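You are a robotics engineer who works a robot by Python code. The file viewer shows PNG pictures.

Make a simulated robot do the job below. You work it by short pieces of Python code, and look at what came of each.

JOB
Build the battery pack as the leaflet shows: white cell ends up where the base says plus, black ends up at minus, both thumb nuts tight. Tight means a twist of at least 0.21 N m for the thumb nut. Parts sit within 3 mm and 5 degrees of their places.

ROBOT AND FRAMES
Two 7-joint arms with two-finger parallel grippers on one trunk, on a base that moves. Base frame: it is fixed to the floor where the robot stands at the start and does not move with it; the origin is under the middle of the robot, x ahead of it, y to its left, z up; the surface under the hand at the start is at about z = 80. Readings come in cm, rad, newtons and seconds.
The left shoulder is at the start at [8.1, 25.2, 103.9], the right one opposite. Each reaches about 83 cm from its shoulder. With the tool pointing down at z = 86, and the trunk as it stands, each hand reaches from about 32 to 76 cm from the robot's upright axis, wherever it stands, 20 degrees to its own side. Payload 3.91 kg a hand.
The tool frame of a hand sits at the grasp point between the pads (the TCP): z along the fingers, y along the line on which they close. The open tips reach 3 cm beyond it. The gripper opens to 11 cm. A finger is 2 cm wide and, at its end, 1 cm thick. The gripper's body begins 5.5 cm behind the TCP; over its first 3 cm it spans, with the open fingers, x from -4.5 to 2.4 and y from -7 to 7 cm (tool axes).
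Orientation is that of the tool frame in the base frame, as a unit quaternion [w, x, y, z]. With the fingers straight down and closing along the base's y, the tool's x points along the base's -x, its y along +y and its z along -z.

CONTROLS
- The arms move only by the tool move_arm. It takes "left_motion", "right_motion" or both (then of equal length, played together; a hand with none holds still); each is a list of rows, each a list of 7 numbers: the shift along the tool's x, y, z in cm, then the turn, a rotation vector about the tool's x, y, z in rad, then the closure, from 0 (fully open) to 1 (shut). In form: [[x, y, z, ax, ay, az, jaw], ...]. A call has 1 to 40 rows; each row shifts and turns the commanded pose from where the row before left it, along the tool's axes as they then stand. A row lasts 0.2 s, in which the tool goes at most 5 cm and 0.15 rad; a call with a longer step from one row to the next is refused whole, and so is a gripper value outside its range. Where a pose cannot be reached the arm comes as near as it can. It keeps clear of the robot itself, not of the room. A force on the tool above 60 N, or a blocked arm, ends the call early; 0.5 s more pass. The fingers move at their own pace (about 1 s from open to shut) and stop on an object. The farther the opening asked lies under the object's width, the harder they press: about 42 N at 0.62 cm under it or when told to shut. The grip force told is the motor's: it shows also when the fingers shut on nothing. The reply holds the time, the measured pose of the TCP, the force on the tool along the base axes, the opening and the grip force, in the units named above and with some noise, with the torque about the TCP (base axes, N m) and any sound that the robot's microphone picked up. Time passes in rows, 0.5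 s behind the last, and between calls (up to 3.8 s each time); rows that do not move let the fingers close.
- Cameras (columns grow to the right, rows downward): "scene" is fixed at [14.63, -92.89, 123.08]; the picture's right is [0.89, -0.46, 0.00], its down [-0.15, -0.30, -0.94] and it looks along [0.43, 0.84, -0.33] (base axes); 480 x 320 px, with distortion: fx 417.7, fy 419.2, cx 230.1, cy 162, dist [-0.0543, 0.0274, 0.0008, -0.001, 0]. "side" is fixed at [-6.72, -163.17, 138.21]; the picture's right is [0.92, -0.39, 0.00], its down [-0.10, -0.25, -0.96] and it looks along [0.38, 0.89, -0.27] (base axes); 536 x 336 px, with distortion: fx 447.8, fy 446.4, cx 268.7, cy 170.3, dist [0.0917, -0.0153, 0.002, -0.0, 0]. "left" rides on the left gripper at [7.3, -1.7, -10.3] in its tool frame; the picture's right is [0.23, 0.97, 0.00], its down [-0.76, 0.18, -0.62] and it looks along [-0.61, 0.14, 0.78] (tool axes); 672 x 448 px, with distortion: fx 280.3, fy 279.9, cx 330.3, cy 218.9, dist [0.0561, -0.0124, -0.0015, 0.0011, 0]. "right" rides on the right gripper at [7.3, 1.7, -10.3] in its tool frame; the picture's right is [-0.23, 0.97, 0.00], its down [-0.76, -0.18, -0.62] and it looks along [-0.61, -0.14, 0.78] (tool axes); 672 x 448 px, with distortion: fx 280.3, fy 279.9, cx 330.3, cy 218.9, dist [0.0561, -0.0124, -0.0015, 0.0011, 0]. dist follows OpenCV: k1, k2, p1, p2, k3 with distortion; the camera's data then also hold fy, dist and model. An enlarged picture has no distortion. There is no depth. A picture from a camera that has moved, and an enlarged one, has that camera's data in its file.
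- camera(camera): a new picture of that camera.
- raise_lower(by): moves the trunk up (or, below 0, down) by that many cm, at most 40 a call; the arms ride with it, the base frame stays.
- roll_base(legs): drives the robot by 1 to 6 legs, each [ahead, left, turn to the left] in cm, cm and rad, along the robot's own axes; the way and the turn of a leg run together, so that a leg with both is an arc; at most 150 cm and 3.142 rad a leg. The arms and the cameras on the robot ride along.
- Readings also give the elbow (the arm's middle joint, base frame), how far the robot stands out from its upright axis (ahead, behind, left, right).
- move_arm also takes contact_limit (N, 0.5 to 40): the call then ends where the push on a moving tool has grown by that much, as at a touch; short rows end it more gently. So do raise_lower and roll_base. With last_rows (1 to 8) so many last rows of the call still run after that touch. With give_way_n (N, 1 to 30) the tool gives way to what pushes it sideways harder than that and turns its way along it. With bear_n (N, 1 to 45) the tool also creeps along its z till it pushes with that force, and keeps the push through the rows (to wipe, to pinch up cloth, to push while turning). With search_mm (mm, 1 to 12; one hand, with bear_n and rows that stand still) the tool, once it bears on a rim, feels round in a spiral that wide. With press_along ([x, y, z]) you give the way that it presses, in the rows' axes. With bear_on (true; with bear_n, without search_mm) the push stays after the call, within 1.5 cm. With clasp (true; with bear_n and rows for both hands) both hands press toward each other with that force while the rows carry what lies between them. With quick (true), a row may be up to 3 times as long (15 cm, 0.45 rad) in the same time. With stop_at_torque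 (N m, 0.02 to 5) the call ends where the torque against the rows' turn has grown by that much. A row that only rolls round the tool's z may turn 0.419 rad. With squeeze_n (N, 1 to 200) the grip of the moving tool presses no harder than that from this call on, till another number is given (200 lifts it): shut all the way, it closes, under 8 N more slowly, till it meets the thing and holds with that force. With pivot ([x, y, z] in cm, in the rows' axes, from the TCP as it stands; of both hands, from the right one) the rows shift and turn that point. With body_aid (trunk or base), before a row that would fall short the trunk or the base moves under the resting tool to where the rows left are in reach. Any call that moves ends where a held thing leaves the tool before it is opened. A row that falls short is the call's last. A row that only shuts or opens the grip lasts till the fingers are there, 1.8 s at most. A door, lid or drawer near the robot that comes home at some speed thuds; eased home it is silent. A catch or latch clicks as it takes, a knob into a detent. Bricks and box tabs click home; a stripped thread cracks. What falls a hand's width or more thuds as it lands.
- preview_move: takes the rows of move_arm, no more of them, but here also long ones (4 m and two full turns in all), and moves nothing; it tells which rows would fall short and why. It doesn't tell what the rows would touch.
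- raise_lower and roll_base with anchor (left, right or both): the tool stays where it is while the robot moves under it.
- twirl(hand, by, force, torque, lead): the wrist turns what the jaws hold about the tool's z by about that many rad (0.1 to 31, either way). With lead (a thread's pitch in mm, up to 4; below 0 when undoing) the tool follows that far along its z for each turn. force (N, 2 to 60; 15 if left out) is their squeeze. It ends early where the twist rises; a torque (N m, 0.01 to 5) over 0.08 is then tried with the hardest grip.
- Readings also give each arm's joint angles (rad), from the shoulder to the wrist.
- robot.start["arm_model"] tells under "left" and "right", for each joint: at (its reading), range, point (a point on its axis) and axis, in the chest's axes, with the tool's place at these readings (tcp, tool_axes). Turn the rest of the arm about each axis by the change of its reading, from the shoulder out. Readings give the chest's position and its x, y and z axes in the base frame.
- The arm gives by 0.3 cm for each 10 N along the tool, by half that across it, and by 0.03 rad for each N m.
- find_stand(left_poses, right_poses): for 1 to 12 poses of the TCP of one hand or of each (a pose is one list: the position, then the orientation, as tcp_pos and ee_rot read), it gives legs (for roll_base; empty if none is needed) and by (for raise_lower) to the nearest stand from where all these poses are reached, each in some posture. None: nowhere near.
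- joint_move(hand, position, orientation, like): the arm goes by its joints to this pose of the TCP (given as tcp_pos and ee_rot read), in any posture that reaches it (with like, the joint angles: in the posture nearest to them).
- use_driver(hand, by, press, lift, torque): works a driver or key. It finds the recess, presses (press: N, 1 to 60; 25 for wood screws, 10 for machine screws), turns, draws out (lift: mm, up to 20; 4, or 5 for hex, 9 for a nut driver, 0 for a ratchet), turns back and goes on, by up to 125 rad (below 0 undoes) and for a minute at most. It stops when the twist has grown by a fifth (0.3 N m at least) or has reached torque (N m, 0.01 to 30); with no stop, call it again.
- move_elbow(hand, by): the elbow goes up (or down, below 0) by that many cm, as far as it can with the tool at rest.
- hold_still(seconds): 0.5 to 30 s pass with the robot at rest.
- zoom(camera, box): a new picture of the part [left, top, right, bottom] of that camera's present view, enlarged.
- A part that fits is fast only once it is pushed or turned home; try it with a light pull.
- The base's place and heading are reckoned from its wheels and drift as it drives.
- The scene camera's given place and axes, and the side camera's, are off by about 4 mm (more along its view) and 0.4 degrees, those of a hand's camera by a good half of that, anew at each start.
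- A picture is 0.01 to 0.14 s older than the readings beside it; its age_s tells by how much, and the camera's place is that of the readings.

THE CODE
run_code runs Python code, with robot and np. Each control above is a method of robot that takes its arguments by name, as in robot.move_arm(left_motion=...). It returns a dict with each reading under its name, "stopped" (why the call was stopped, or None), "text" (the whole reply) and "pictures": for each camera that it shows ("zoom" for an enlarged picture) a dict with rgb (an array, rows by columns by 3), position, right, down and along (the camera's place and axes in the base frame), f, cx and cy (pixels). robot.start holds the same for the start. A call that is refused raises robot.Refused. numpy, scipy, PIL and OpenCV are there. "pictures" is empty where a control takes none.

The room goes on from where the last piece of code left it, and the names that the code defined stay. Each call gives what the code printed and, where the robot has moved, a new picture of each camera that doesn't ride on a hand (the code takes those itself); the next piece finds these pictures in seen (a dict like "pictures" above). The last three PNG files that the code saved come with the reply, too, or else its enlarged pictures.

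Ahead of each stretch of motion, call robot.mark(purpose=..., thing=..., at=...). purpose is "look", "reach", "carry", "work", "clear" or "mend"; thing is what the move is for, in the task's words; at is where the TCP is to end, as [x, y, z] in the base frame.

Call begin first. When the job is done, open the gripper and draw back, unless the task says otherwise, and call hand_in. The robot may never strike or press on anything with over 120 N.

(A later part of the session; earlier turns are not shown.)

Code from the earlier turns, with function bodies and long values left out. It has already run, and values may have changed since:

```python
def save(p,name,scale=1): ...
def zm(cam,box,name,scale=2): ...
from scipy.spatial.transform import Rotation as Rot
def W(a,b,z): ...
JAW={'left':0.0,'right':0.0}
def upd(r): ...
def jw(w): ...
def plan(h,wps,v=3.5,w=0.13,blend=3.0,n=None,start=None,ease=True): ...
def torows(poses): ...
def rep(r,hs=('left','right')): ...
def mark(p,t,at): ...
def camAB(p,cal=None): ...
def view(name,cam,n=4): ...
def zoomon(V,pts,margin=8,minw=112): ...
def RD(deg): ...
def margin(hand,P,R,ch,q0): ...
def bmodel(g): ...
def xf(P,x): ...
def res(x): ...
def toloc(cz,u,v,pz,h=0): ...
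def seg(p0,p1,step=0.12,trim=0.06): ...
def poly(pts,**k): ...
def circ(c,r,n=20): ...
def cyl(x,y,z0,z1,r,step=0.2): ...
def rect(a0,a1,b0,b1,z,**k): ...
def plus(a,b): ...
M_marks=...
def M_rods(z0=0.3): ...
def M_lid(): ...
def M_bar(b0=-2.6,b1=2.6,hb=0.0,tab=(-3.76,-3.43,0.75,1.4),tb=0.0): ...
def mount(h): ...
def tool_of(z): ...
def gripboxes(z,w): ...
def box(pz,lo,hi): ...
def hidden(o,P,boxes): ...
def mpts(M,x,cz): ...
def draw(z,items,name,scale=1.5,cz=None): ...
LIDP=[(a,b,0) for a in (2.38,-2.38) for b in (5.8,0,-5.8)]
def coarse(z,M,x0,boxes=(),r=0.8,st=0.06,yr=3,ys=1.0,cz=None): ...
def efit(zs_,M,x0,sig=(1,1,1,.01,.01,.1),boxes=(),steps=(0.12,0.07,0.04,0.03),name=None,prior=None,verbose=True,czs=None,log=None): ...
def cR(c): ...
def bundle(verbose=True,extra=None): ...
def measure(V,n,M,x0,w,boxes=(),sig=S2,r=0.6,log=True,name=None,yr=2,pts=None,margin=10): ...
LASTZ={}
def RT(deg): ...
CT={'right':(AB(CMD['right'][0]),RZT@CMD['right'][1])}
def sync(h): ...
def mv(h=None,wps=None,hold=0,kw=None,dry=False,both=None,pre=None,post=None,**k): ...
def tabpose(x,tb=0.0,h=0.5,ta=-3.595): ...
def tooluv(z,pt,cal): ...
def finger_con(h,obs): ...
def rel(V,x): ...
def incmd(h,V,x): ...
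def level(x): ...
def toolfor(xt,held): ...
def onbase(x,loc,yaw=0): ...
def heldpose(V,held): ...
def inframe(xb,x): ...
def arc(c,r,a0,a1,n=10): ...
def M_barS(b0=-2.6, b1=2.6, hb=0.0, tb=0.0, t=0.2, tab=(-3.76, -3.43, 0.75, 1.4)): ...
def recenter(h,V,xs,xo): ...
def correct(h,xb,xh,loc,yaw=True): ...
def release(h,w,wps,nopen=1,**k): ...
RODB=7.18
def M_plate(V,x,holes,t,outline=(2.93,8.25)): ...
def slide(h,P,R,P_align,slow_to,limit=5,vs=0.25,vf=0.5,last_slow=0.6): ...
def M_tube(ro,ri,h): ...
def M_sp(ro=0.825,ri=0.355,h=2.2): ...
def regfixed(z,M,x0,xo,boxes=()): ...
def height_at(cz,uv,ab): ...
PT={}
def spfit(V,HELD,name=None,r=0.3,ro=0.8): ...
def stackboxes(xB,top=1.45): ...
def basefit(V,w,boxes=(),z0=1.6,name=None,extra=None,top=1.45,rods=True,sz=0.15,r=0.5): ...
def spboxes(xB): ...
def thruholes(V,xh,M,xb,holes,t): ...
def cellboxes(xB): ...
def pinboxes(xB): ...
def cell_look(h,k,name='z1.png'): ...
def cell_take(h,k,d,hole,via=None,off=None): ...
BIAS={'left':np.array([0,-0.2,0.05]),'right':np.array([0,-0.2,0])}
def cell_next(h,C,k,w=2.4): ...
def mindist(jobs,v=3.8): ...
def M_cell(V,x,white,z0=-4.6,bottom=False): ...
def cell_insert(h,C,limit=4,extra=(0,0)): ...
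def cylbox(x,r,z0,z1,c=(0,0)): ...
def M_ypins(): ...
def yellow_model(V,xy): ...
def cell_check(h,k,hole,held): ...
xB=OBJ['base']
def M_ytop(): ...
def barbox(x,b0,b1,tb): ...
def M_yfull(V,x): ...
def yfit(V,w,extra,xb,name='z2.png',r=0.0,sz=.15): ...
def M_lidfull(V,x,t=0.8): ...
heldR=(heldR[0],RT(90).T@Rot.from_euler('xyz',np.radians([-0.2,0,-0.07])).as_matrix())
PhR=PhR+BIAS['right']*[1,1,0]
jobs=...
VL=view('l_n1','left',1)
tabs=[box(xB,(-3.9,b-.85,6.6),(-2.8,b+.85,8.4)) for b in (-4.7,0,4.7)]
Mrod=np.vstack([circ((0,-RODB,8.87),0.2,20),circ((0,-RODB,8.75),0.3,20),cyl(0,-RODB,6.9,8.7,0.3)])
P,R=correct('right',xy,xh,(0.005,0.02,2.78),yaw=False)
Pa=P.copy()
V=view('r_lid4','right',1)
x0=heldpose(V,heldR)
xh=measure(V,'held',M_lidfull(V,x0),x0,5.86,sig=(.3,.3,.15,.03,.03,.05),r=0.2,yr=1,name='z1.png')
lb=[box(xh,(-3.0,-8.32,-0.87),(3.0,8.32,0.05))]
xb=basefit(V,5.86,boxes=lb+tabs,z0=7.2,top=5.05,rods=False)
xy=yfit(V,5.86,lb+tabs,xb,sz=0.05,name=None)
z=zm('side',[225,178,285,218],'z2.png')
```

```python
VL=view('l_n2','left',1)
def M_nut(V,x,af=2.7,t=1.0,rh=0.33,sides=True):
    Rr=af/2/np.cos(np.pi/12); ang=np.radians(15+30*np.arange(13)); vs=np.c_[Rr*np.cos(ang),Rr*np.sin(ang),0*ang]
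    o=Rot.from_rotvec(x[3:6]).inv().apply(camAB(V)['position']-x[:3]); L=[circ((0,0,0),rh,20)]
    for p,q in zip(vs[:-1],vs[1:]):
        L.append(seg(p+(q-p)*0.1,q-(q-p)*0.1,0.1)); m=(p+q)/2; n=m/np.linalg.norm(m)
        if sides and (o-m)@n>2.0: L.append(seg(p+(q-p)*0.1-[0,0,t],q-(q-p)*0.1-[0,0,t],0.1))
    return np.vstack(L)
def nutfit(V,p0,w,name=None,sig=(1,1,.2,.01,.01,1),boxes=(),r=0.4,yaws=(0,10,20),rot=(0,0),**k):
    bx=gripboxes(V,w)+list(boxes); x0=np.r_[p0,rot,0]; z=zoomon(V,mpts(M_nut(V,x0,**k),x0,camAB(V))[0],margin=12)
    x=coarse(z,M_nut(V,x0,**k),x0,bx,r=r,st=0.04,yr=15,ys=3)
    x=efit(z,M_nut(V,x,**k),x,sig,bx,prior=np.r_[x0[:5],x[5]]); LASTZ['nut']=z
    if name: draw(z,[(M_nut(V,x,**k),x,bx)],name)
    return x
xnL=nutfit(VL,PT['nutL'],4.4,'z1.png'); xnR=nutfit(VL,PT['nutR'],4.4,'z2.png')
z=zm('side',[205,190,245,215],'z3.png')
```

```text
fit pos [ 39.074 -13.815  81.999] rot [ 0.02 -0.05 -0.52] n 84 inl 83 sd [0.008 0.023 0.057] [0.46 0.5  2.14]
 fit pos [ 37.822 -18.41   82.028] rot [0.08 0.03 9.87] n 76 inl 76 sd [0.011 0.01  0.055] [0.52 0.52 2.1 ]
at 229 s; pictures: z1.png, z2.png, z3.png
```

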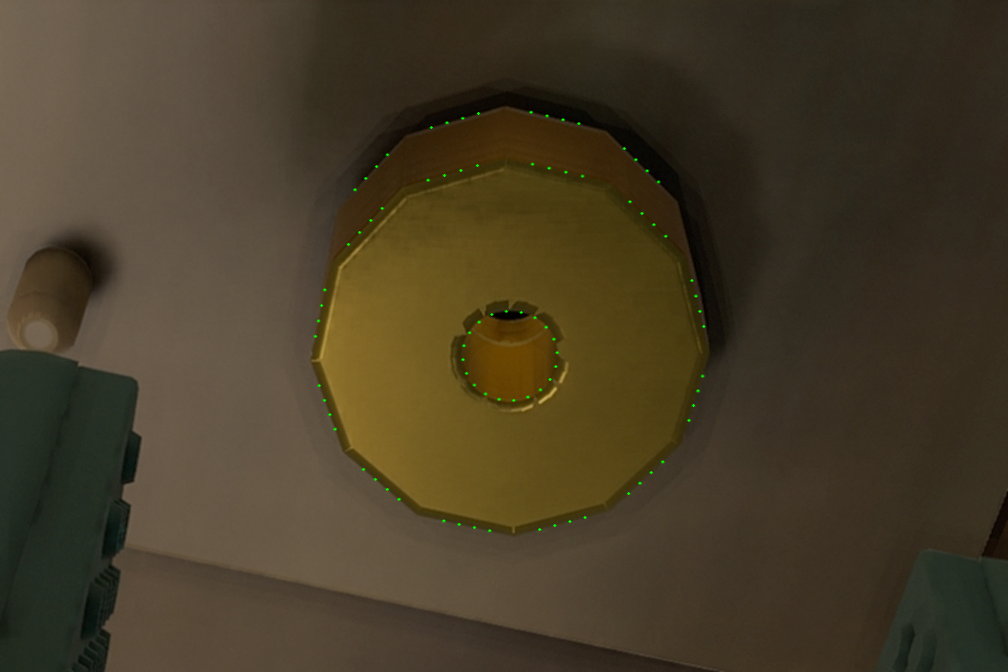

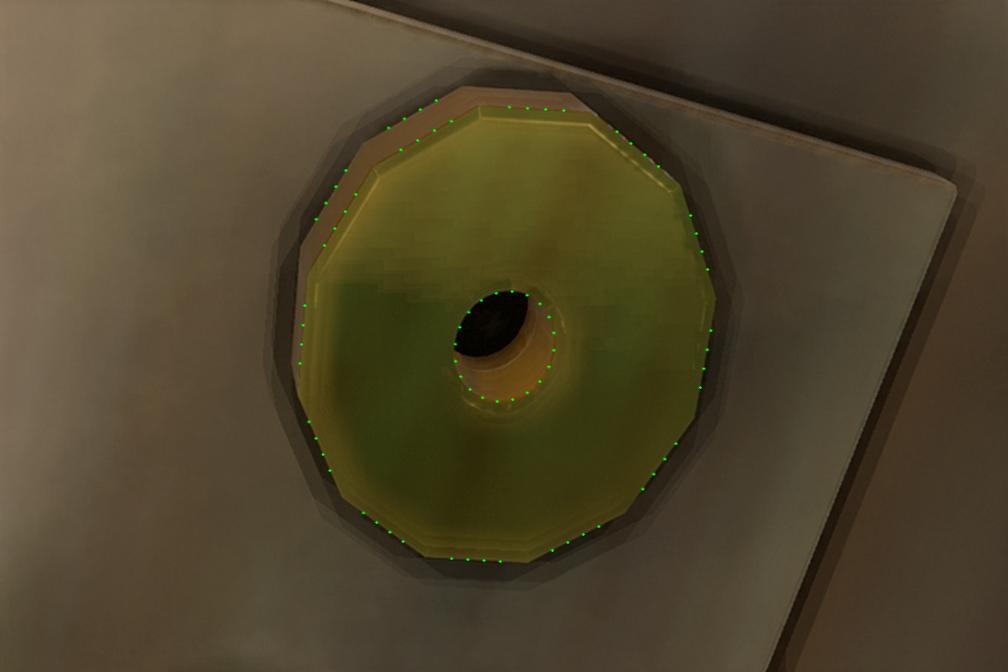

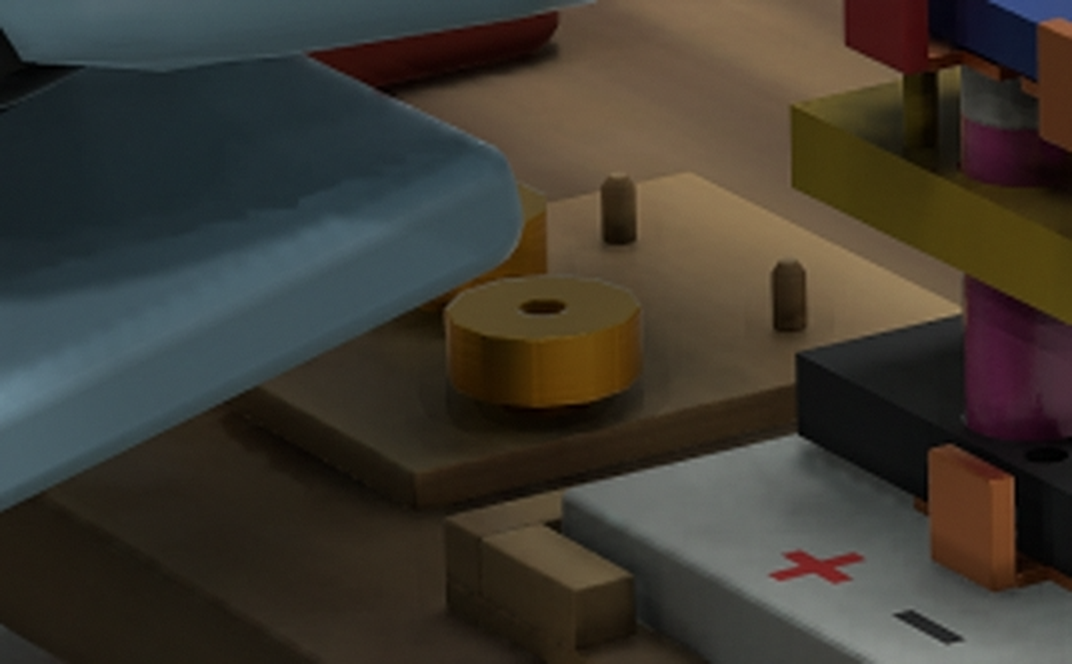

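```python
P0=CT['right'][0].copy()
mark('clear','lid',W(*(P0+[0,0,3.5])))
r=release('right',7.2,[(P0+[0,0,3.5],None,None)],v=2.2)
V=view('r_lid5','right',1)
x0=onbase(xB,(0,0,7.7))
xlid=measure(V,'lid',M_lidfull(V,x0),x0,7.2,boxes=tabs+[box(xB,(-.45,b-.45,7.5),(.45,b+.45,8.95)) for b in (RODB,-RODB)],sig=(.5,.5,.2,.03,.03,.05),r=0.3,yr=1,name='z1.png')
lb=[box(xlid,(-3.0,-8.32,-0.87),(3.0,8.32,0.05))]
xb=basefit(V,7.2,boxes=lb+tabs,z0=7.2,top=5.05,rods=False)
print('lid in base',inframe(xb,xlid))
xc=incmd('left',VL,xnL); Pg=xc[:3]+[0,0,2.1]; Rg=RT(90+np.degrees(xc[5])); print(xc,Pg-CT['left'][0])
WAITR=np.array([52,-62,99.])
jobs={'right':[(CT['right'][0]+[3,-6,2],None,None),(WAITR,RT(90),jw(3))],'left':[(Pg+[0,0,2.0],Rg,jw(3.3)),(Pg,None,None)]}
print(mindist(jobs)); mv(both=jobs,v=3.6,dry=True)
```

```text
t=229.7 stopped=None
 right ab=[ 40.614 -35.906  95.51 ] yaw=89.50 tilt(a,b)=[0.09 0.07] F=[1.1 0.3 0.3] M=[-0.01  0.03  0.02] open=7.22 grip=0.1 elbow=[ 37.4 -66.5 111.9] q=[ 2.44  0.67 -1.51  2.21  1.88 -1.63  0.  ] 
 right joints allow a turn about the tool's z of: [3.142, -2.967]
lid fit pos [ 40.884 -33.115  89.594] rot [ 0.01 -0.57 -0.53] n 236 inl 185 sd [0.005 0.005 0.017] [0.21 0.41 0.06]
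base fit pos [ 40.861 -33.112  81.839] rot [ 0.   0.  -0.6] n 63 inl 55 sd [0.016 0.021 0.076] [0.11 0.11 0.14]
lid in base (array([ 0.023, -0.002,  7.755]), array([ 0.016, -0.572,  0.069]))
[ 39.105 -13.833  81.673   0.001  -0.002  -0.006] [-0.063  0.025 -4.527]
[22.0, 24.0, 27.0, 31.0, 34.0, 38.0, 42.0, 46.0, 49.0, 50.0]
10 every row is in reach
at 230 s; pictures: scene, side, z1.png
```

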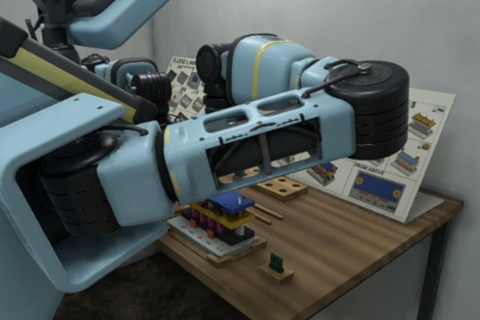

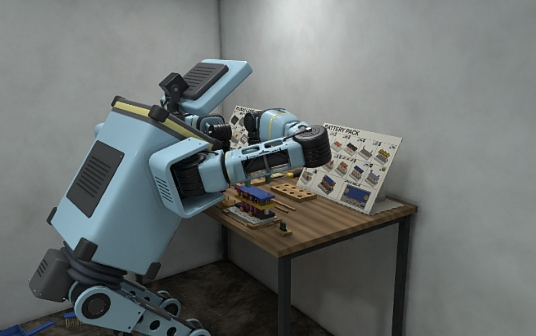

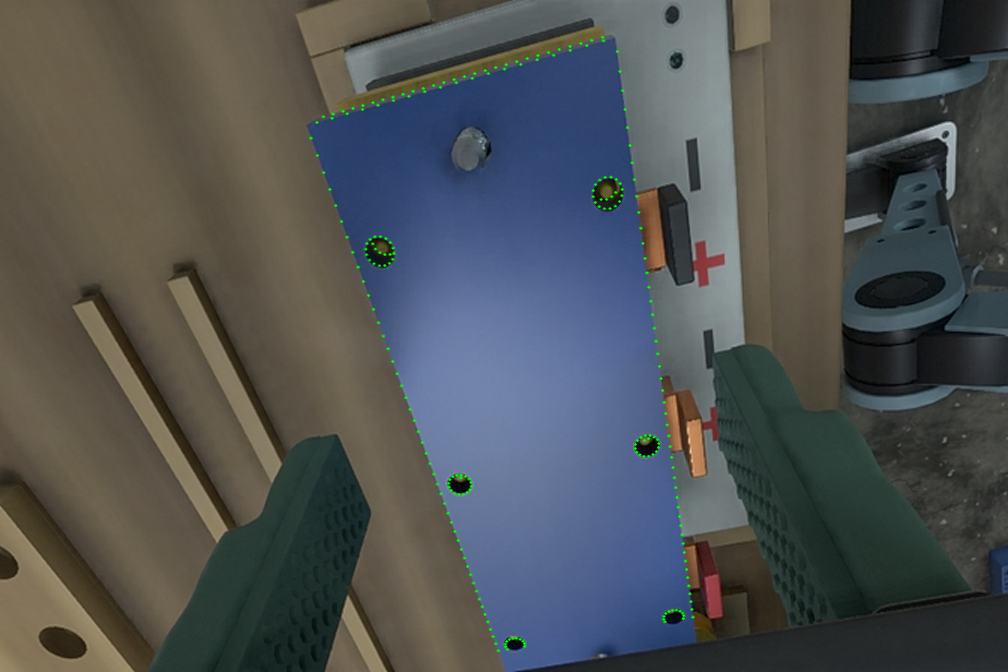

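```python
mark('reach','thumb nut',W(*Pg))
# the left hand is down and shut while the right one is still on its way
psR=plan('right',jobs['right'],start=CT['right'],v=3.6); n=len(psR)-1
psL=plan('left',jobs['left'],start=CT['left'],n=6)
rowsL=torows(psL); rowsL+=[[0,0,0,0,0,0,rowsL[-1][6]]]*1; rowsL+=[[0,0,0,0,0,0,1.0]]*(n-len(rowsL))
rowsR=torows(psR)
r=upd(robot.move_arm(left_motion=rowsL,right_motion=rowsR)); rep(r)
CT['left']=psL[-1][:2]; CT['right']=psR[-1][:2]; JAW['left']=1.0; JAW['right']=rowsR[-1][6]
V=view('l_n3','left',1)
xn=nutfit(V,xnL[:3],2.7,'z1.png',r=0.25); print(rel(V,xn)[0],np.degrees(Rot.from_matrix(RT(90)@rel(V,xn)[1]).as_rotvec()))
z=zm('side',[205,180,255,212],'z3.png')
```

```text
t=232.4 stopped=None
 left ab=[ 38.974 -13.801  84.19 ] yaw=89.50 tilt(a,b)=[-0.11 -0.23] F=[-0.3 -0.7 -0.2] M=[ 0.01 -0.    0.02] open=2.56 grip=42.1 elbow=[ 39.9  17.  104.8] q=[ 2.18  0.54 -1.62  2.25 -1.58  1.52  0.12]
 right ab=[ 51.712 -62.074  99.16 ] yaw=90.24 tilt(a,b)=[0.09 0.07] F=[-0.2  0.   0. ] M=[0.01 0.03 0.  ] open=2.97 grip=0.1 elbow=[ 26.6 -77.4 108.6] q=[ 2.45  1.15 -1.51  1.75  1.75 -1.87 -0.93] 
 left joints allow a turn about the tool's z of: [2.967, -2.793] | right joints allow a turn about the tool's z of: [3.84, -2.094]
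 fit pos [ 38.933 -13.747  81.873] rot [-0.13  0.   -0.62] n 74 inl 73 sd [0.01  0.028 0.051] [0.46 0.5  2.5 ]
[-0.041  0.002  2.074] [-0.085 -0.099 -0.033]
at 232 s; pictures: scene, side, z1.png, z3.png
```

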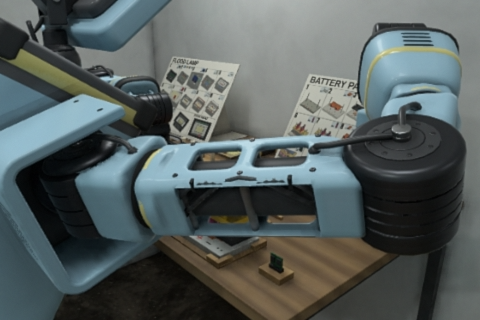

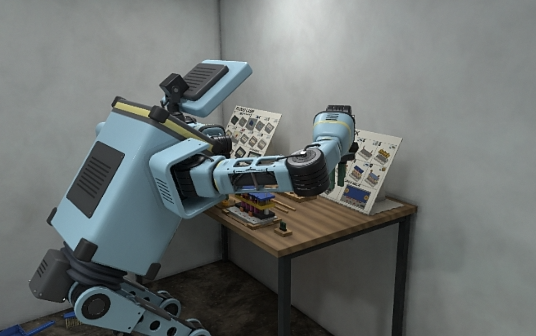

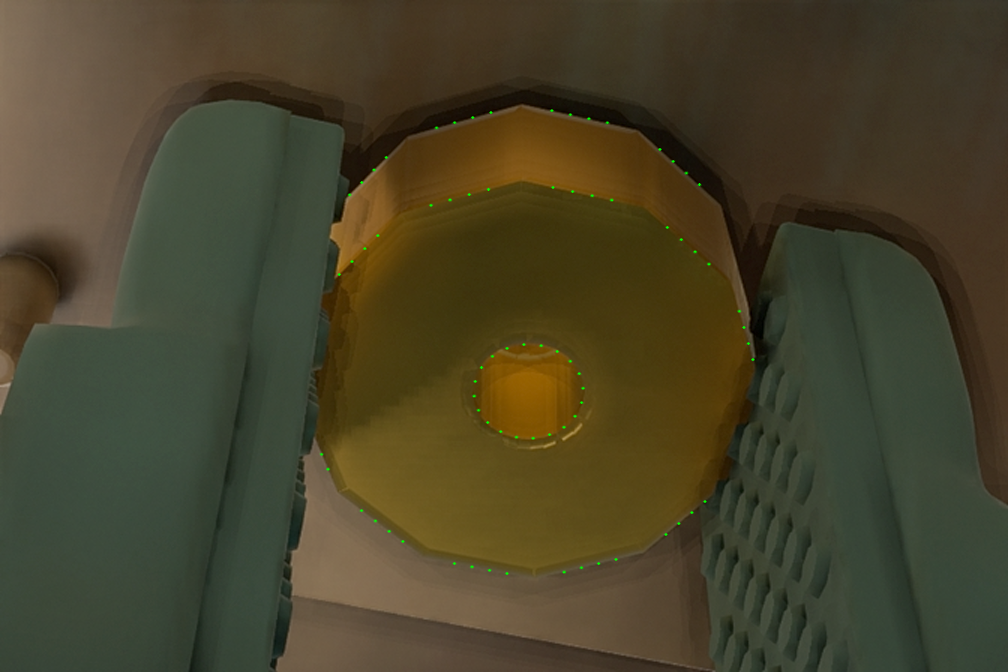

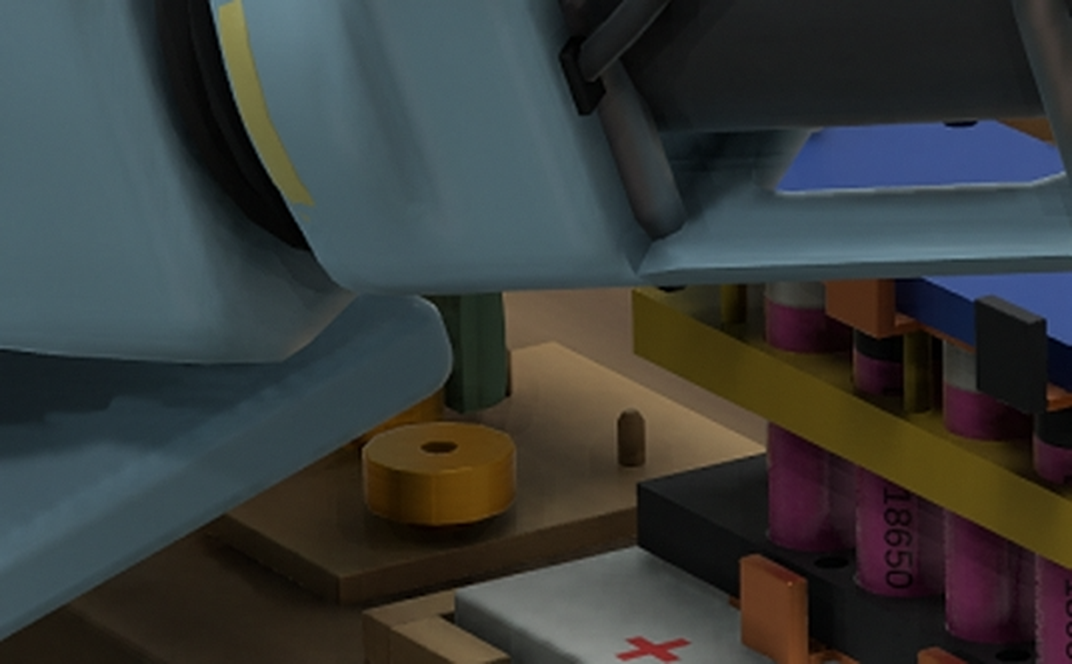

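```python
heldN=(np.array([-0.04,0,2.07]),RT(90).T)
Rn=RT(90)
Pt=onbase(xB,(0,RODB,8.88+3.2+3.47))[:3]+BIAS['left']*[1,0.6,1]+[0,-0.04,-0.1]
P0=CT['left'][0]
wps=[(P0+[0,0,6],None,None),((40.0,-19.5,97.2),Rn,None),(Pt,None,None)]
mv('left',wps,v=3.4,dry=True)
mark('carry','thumb nut',W(*Pt))
r=mv('left',wps,v=3.4,hold=1)
V=view('l_n4','left',1)
xn=nutfit(V,heldpose(V,heldN)[:3],2.7,'z1.png',r=0.15); print(rel(V,xn)[0],np.degrees(Rot.from_matrix(RT(90)@rel(V,xn)[1]).as_rotvec()))
save(V,'z2.png',2)
```

```text
8 every row is in reach
t=234.4 stopped=None
 left ab=[ 40.582 -26.354  97.4  ] yaw=89.91 tilt(a,b)=[0. 0.] F=[ 0.2 -0.  -0.6] M=[-0.02 -0.01  0.  ] open=2.56 grip=41.9 elbow=[ 42.2   4.5 112.9] q=[ 2.43  0.15 -1.45  1.84 -1.27  1.65  0.14] 
 left joints allow a turn about the tool's z of: [3.142, -3.142]
 fit pos [ 40.79  -26.26   95.236] rot [ 0.03 -0.04 -0.34] n 74 inl 68 sd [0.011 0.029 0.051] [0.46 0.51 2.62]
[-0.06   0.006  2.109] [ 0.07  -0.074 -0.2  ]
at 234 s; pictures: scene, side, z1.png, z2.png
```

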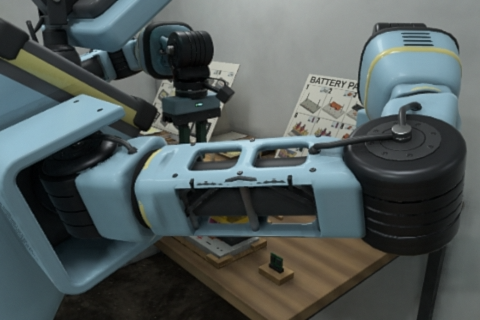

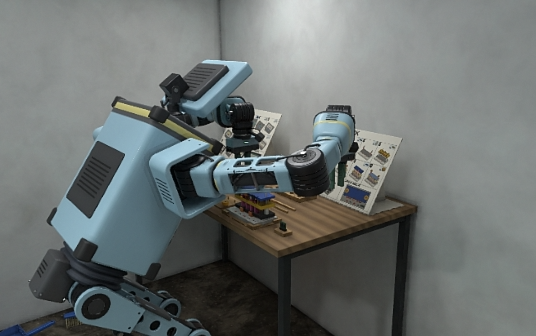

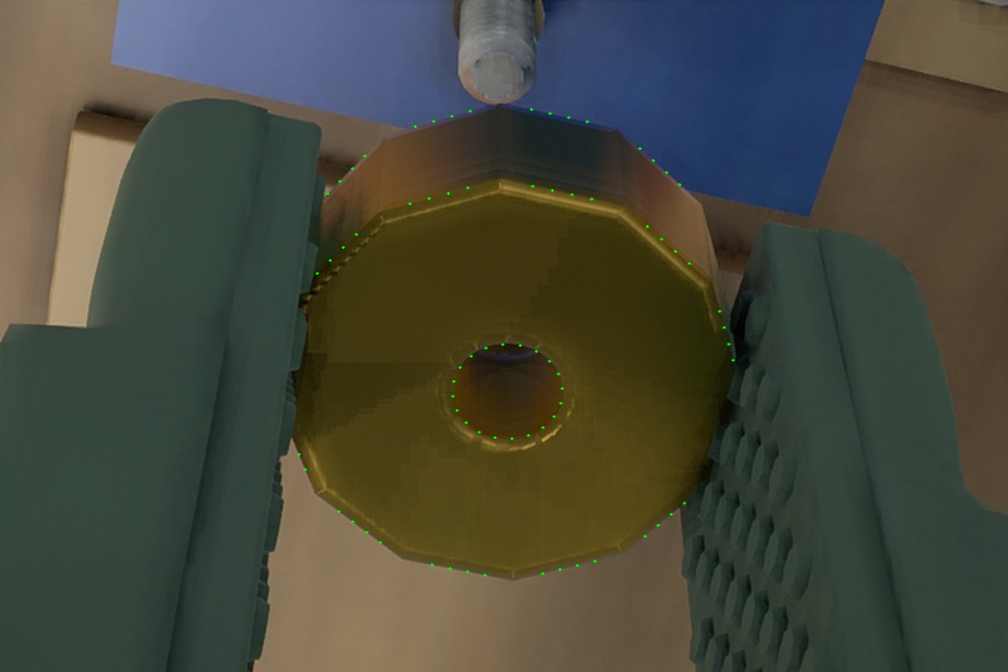

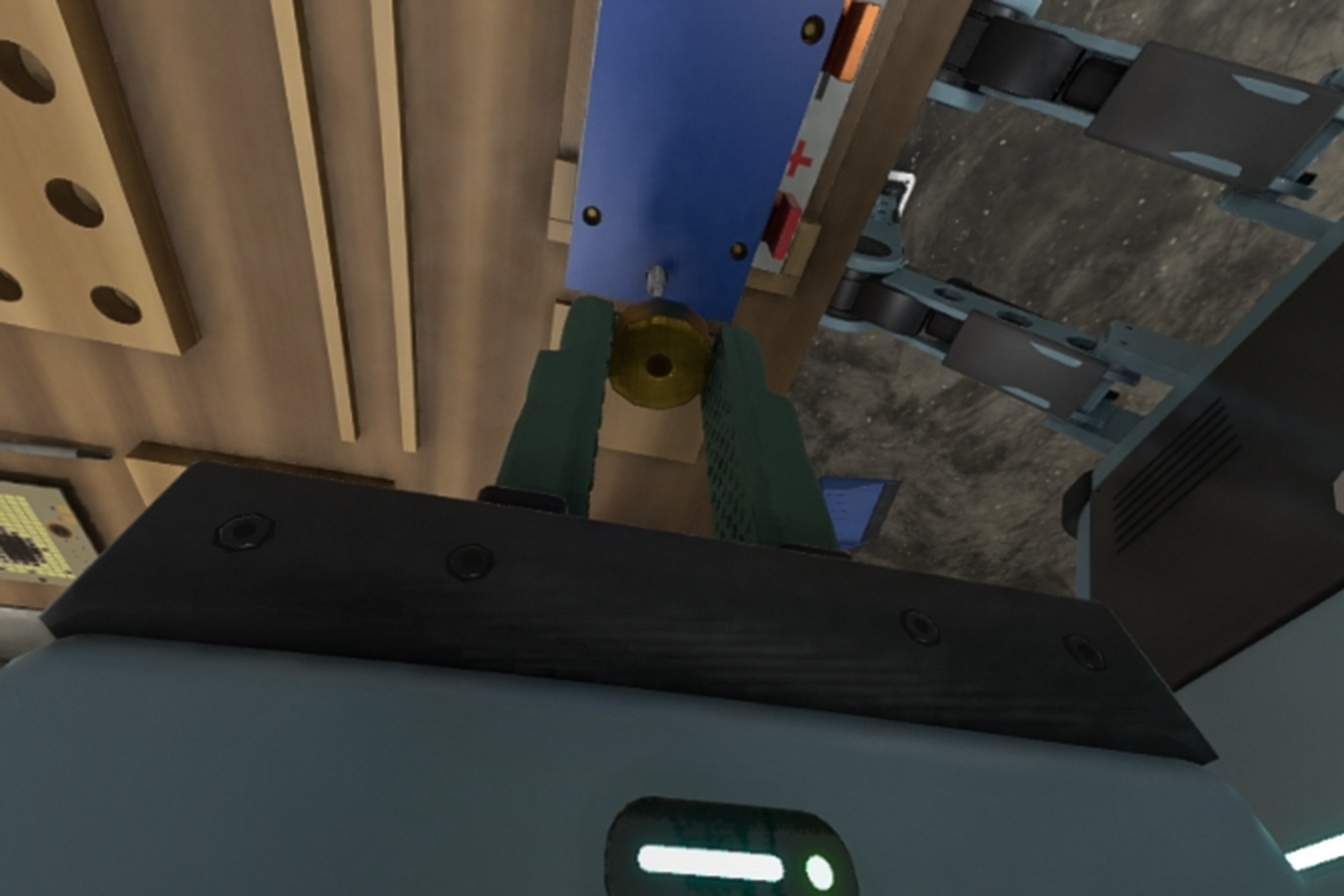

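```python
rodbx=[box(xB,(-.45,b-.45,7.5),(.45,b+.45,8.95)) for b in (RODB,-RODB)]
def nutbox(x): return [box(x,(-1.45,-1.45,-1.05),(1.45,1.45,0.05))]
def lidfit(V,w,boxes=(),name=None,x0=None,sig=(.5,.5,.2,.003,.003,.03),r=0.3):
    x0=onbase(xB,(0,0,7.7)) if x0 is None else x0
    return measure(V,'lid',M_plate(V,x0,[(a,b,0.3) for a,b,_ in LIDP],0.8),x0,w,boxes=tabs+rodbx+list(boxes),sig=sig,r=r,yr=0,name=name)
xlid=lidfit(V,2.7,nutbox(xn),'z1.png')
z=zoomon(V,[onbase(xlid,p)[:3] for p in [(-.6,6.6,0),(.6,7.6,1.2)]])
Mrod=np.vstack([circ((0,RODB,1.18),0.2,20),cyl(0,RODB,0.1,1.0,0.3),circ((0,RODB,0),0.38,20)])
draw(z,[(Mrod,xlid,[])],'z2.png'); zrod=z
print('nut in lid',inframe(xlid,xn))
```

```text
lid fit pos [ 40.802 -33.355  89.48 ] rot [-0.    0.01 -0.54] n 113 inl 102 sd [0.009 0.01  0.03 ] [0.17 0.17 0.1 ]
nut in lid (array([-0.081,  7.093,  5.757]), array([ 0.031, -0.057,  0.197]))
at 234 s; pictures: z1.png, z2.png
```

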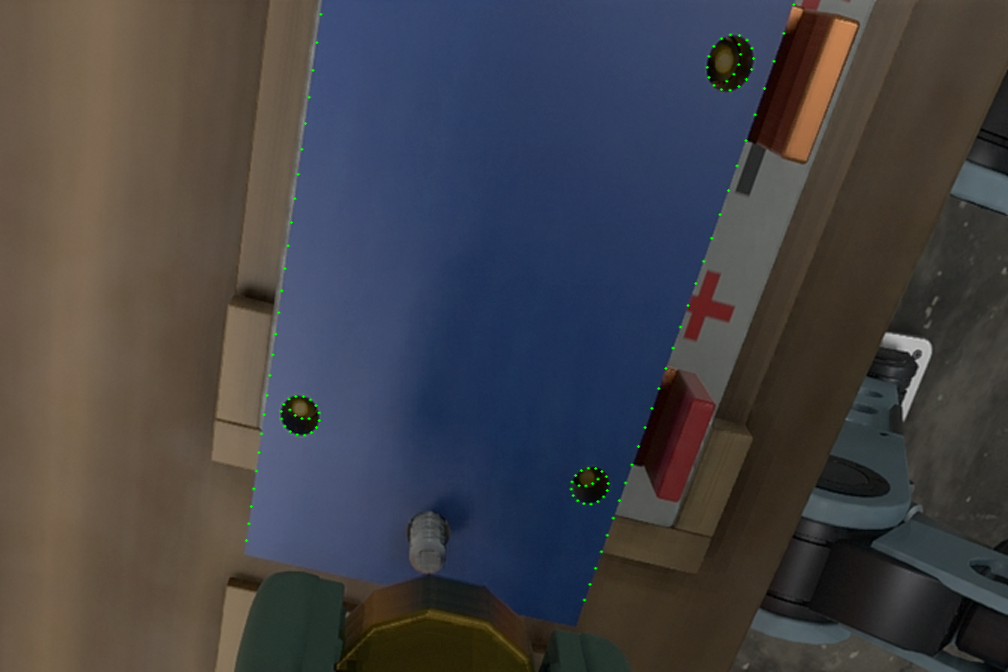

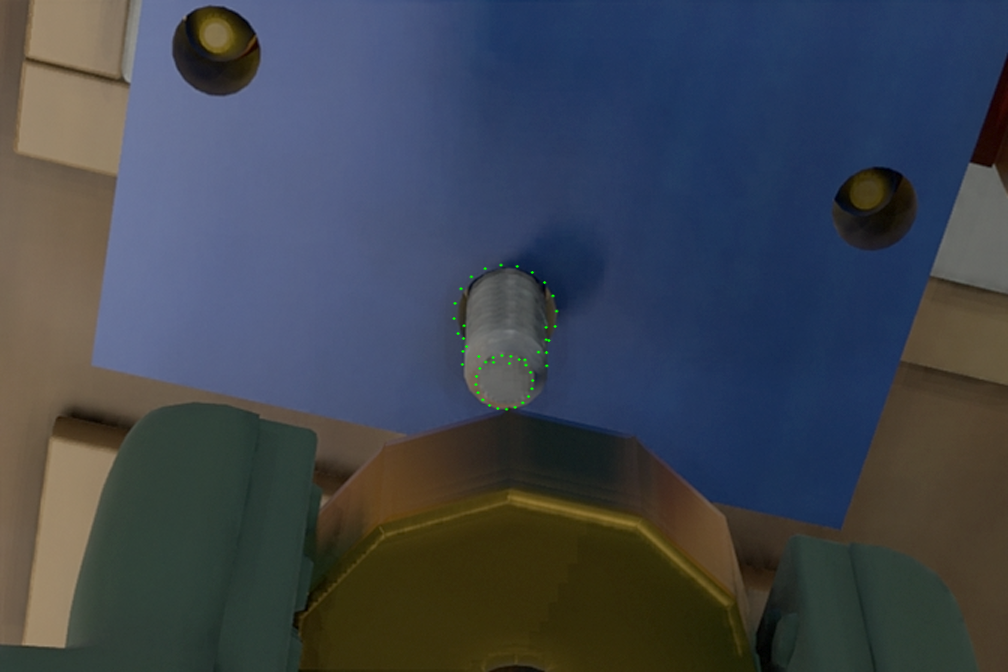

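```python
P,R=correct('left',xlid,xn,(0,7.175,1.15+1.4),yaw=False)   # hub level with the rod's tip
ZTIP=P[2]; print(P-CT['left'][0])
a=plan('left',[(P+[0,0,0.4],None,None)],start=CT['left'],v=0.5,ease=False)
b=plan('left',[(P+[0,0,-0.7],None,None)],start=a[-1][:2],v=0.12,ease=False)
a=[(np.r_[P[:2],p[0][2]] if i>=2 else p[0],p[1],p[2]) for i,p in enumerate(a)]
ps=a+b[1:]
mark('carry','thumb nut',W(*P))
r=upd(robot.move_arm(left_motion=torows(ps),contact_limit=3)); CT['left']=ps[-1][:2]; rep(r,('left',))
V=view('l_n5','left',1)
xn=nutfit(V,heldpose(V,heldN)[:3],2.7,'z1.png',r=0.15); print(rel(V,xn)[0],np.degrees(Rot.from_matrix(RT(90)@rel(V,xn)[1]).as_rotvec()))
xlid=lidfit(V,2.7,nutbox(xn),'z2.png'); print('nut in lid',inframe(xlid,xn))
```

```text
[ 0.081  0.081 -3.207]
t=237.6 stopped=stopped in row 13 (left hand): the force on the tool changed by as much as was asked; the commanded pose now lies on the row's line, as far along as the tool got
 left ab=[ 40.819 -26.214  94.08 ] yaw=89.91 tilt(a,b)=[-0.09 -0.07] F=[-0.2 -1.3 -0.8] M=[ 0.01  0.03 -0.01] open=2.56 grip=42.2 elbow=[ 42.3   4.3 111.1] q=[ 2.37  0.16 -1.49  1.88 -1.33  1.61  0.15] 
 left joints allow a turn about the tool's z of: [3.142, -3.142] | stopped in row 13 (left hand): the force on the tool changed by as much as was asked; the commanded pose now lies on the row's line, as far along as the tool got
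 fit pos [ 40.768 -26.164  91.911] rot [ 0.04  0.03 -0.34] n 74 inl 74 sd [0.01  0.028 0.051] [0.45 0.5  2.48]
[-0.046  0.002  2.087] [ 0.152 -0.027 -0.257]
lid fit pos [ 40.672 -33.352  89.439] rot [-0.    0.01 -0.51] n 98 inl 90 sd [0.009 0.01  0.025] [0.16 0.17 0.11]
nut in lid (array([0.031, 7.188, 2.472]), array([0.042, 0.026, 0.171]))
at 238 s; pictures: scene, side, z1.png, z2.png
```

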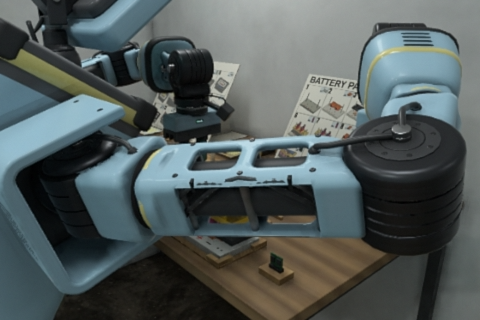

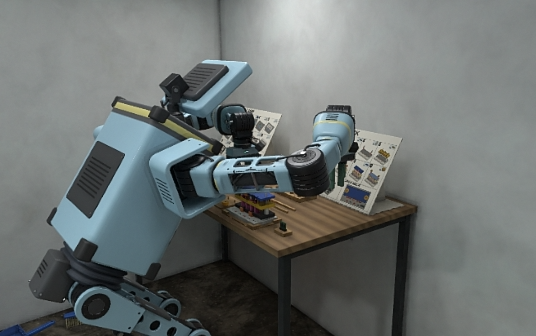

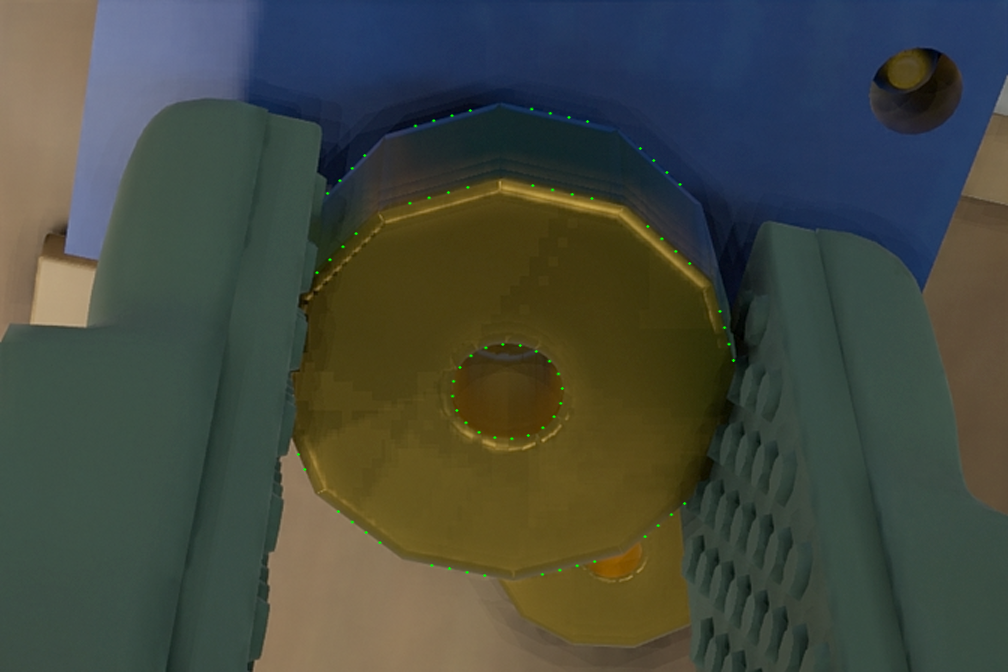

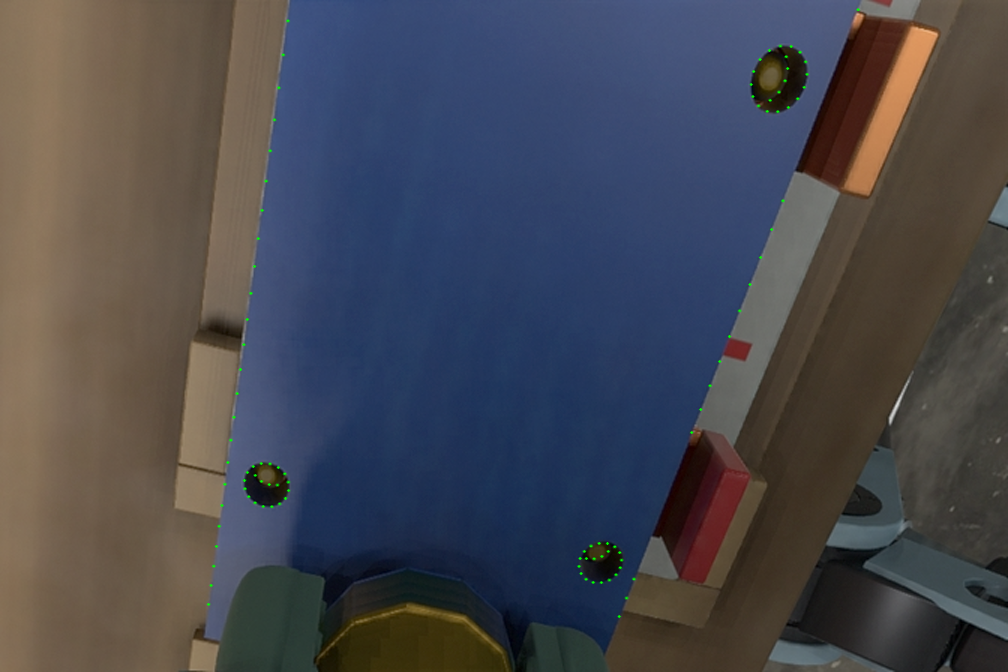

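```python
sync('left'); print(CT['left'][0])
print(robot.preview_move(left_motion=[[0,0,0,0,0,0.4,1.0]]*8)['text'])
print(robot.preview_move(left_motion=[[0,0,0,0,0,-0.4,1.0]]*7+[[0,0,0,0,0,0.4,1.0]]*14)['text'])
print(robot.start['arm_model']['left'] if isinstance(robot.start['arm_model']['left'],list) else {k:(v if k!='joints' else [j['range'] for j in v]) for k,v in robot.start['arm_model']['left'].items()})
```

```text
[ 40.795 -26.21   94.039]
every row is in reach
every row is in reach
{'at': [2.34572, 0.42761, -1.20288, 1.6331, -1.35368, 1.9977, -1.85633], 'range': [[-1.15192, 2.96706], [-0.40143, 2.56563], [-2.56563, 2.56563], [0.03491, 2.51327], [-2.86234, 2.86234], [-2.00713, 2.00713], [-3.00197, 3.00197]], 'point': [[2.0, 18.2, 0.0], [2.0, 25.2, 0.0], [8.49, 29.34, 6.36], [23.71, 36.45, 22.77], [25.51, 28.95, 29.57], [25.18, 10.71, 39.74], [28.22, 10.71, 35.16]], 'axis': [[0.0, -1.0, 0.0], [-0.6997, 0.0, 0.7144], [-0.6501, -0.4147, -0.6367], [0.7594, -0.3273, -0.5623], [0.0158, 0.8733, -0.487], [0.7987, 0.282, 0.5316], [-0.5541, 0.0001, 0.8325]], 'slides': [False, False, False, False, False, False, False], 'tcp': [35.7, 10.71, 23.92], 'tool_axes': [[-0.8325, -0.0003, -0.5541], [-0.0002, 1.0, -0.0002], [0.5541, -0.0001, -0.8325]]}
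at 238 s; pictures: scene, side
```

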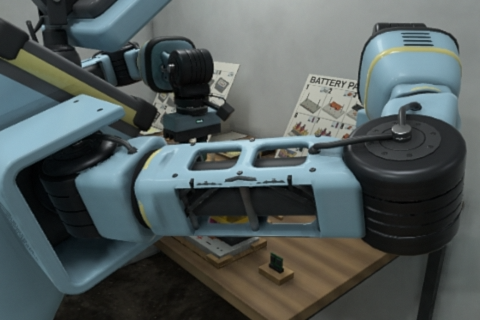

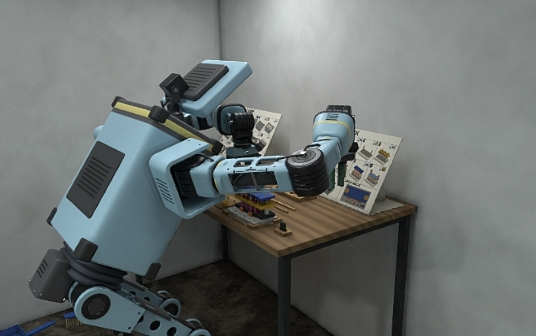

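```python
mark('work','thumb nut',W(*CT['left'][0]))
r=upd(robot.move_arm(left_motion=[[0,0,0,0,0,-0.37,1.0]]*7,bear_n=4)); rep(r,('left',))
if not r['stopped']:
    r=upd(robot.move_arm(left_motion=[[0,0,0,0,0,0.39,1.0]]*14,bear_n=4,stop_at_torque=0.15)); rep(r,('left',))
sync('left')
V=view('l_n6','left',1); save(V,'z3.png',2)
x0=heldpose(V,heldN)
xn=nutfit(V,x0[:3],2.7,'z1.png',r=0.15); print(rel(V,xn)[0],np.degrees(xn[3:]))
xlid=lidfit(V,2.7,nutbox(xn),'z2.png'); print('nut in lid',inframe(xlid,xn))
```

```text
t=239.8 stopped=None
 left ab=[ 40.66  -26.239  93.27 ] yaw=-122.54 tilt(a,b)=[0.02 0.26] F=[-2.5  2.3  3.8] M=[ 0.03  0.   -0.7 ] open=2.56 grip=41.9 elbow=[ 41.3   4.  116.3] q=[ 2.55  0.15 -1.68  1.88 -1.22  1.42  2.68] 
 left joints allow a turn about the tool's z of: [5.76, -0.524]
t=243.9 stopped=None
 left ab=[ 40.693 -25.959  93.17 ] yaw=-74.75 tilt(a,b)=[0.08 0.24] F=[-4.1  3.8  2.5] M=[0.1  0.09 0.02] open=2.51 grip=41.6 elbow=[ 43.3   3.7 104.9] q=[ 2.17  0.13 -1.32  1.89 -1.48  1.8  -2.68] 
 left joints allow a turn about the tool's z of: [0.175, -5.76]
 fit pos [ 40.767 -26.026  91.14 ] rot [0.06 0.04 6.22] n 72 inl 72 sd [0.016 0.025 0.05 ] [0.45 0.49 2.46]
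[-0.16  -0.001  1.966] [0.064 0.045 6.223]
lid fit pos [ 40.588 -33.083  89.532] rot [ 0.   -0.   -0.69] n 36 inl 34 sd [0.021 0.021 0.041] [0.17 0.17 0.21]
nut in lid (array([0.094, 7.059, 1.608]), array([0.064, 0.049, 6.915]))
at 244 s; pictures: scene, side, z3.png, z1.png, z2.png
```

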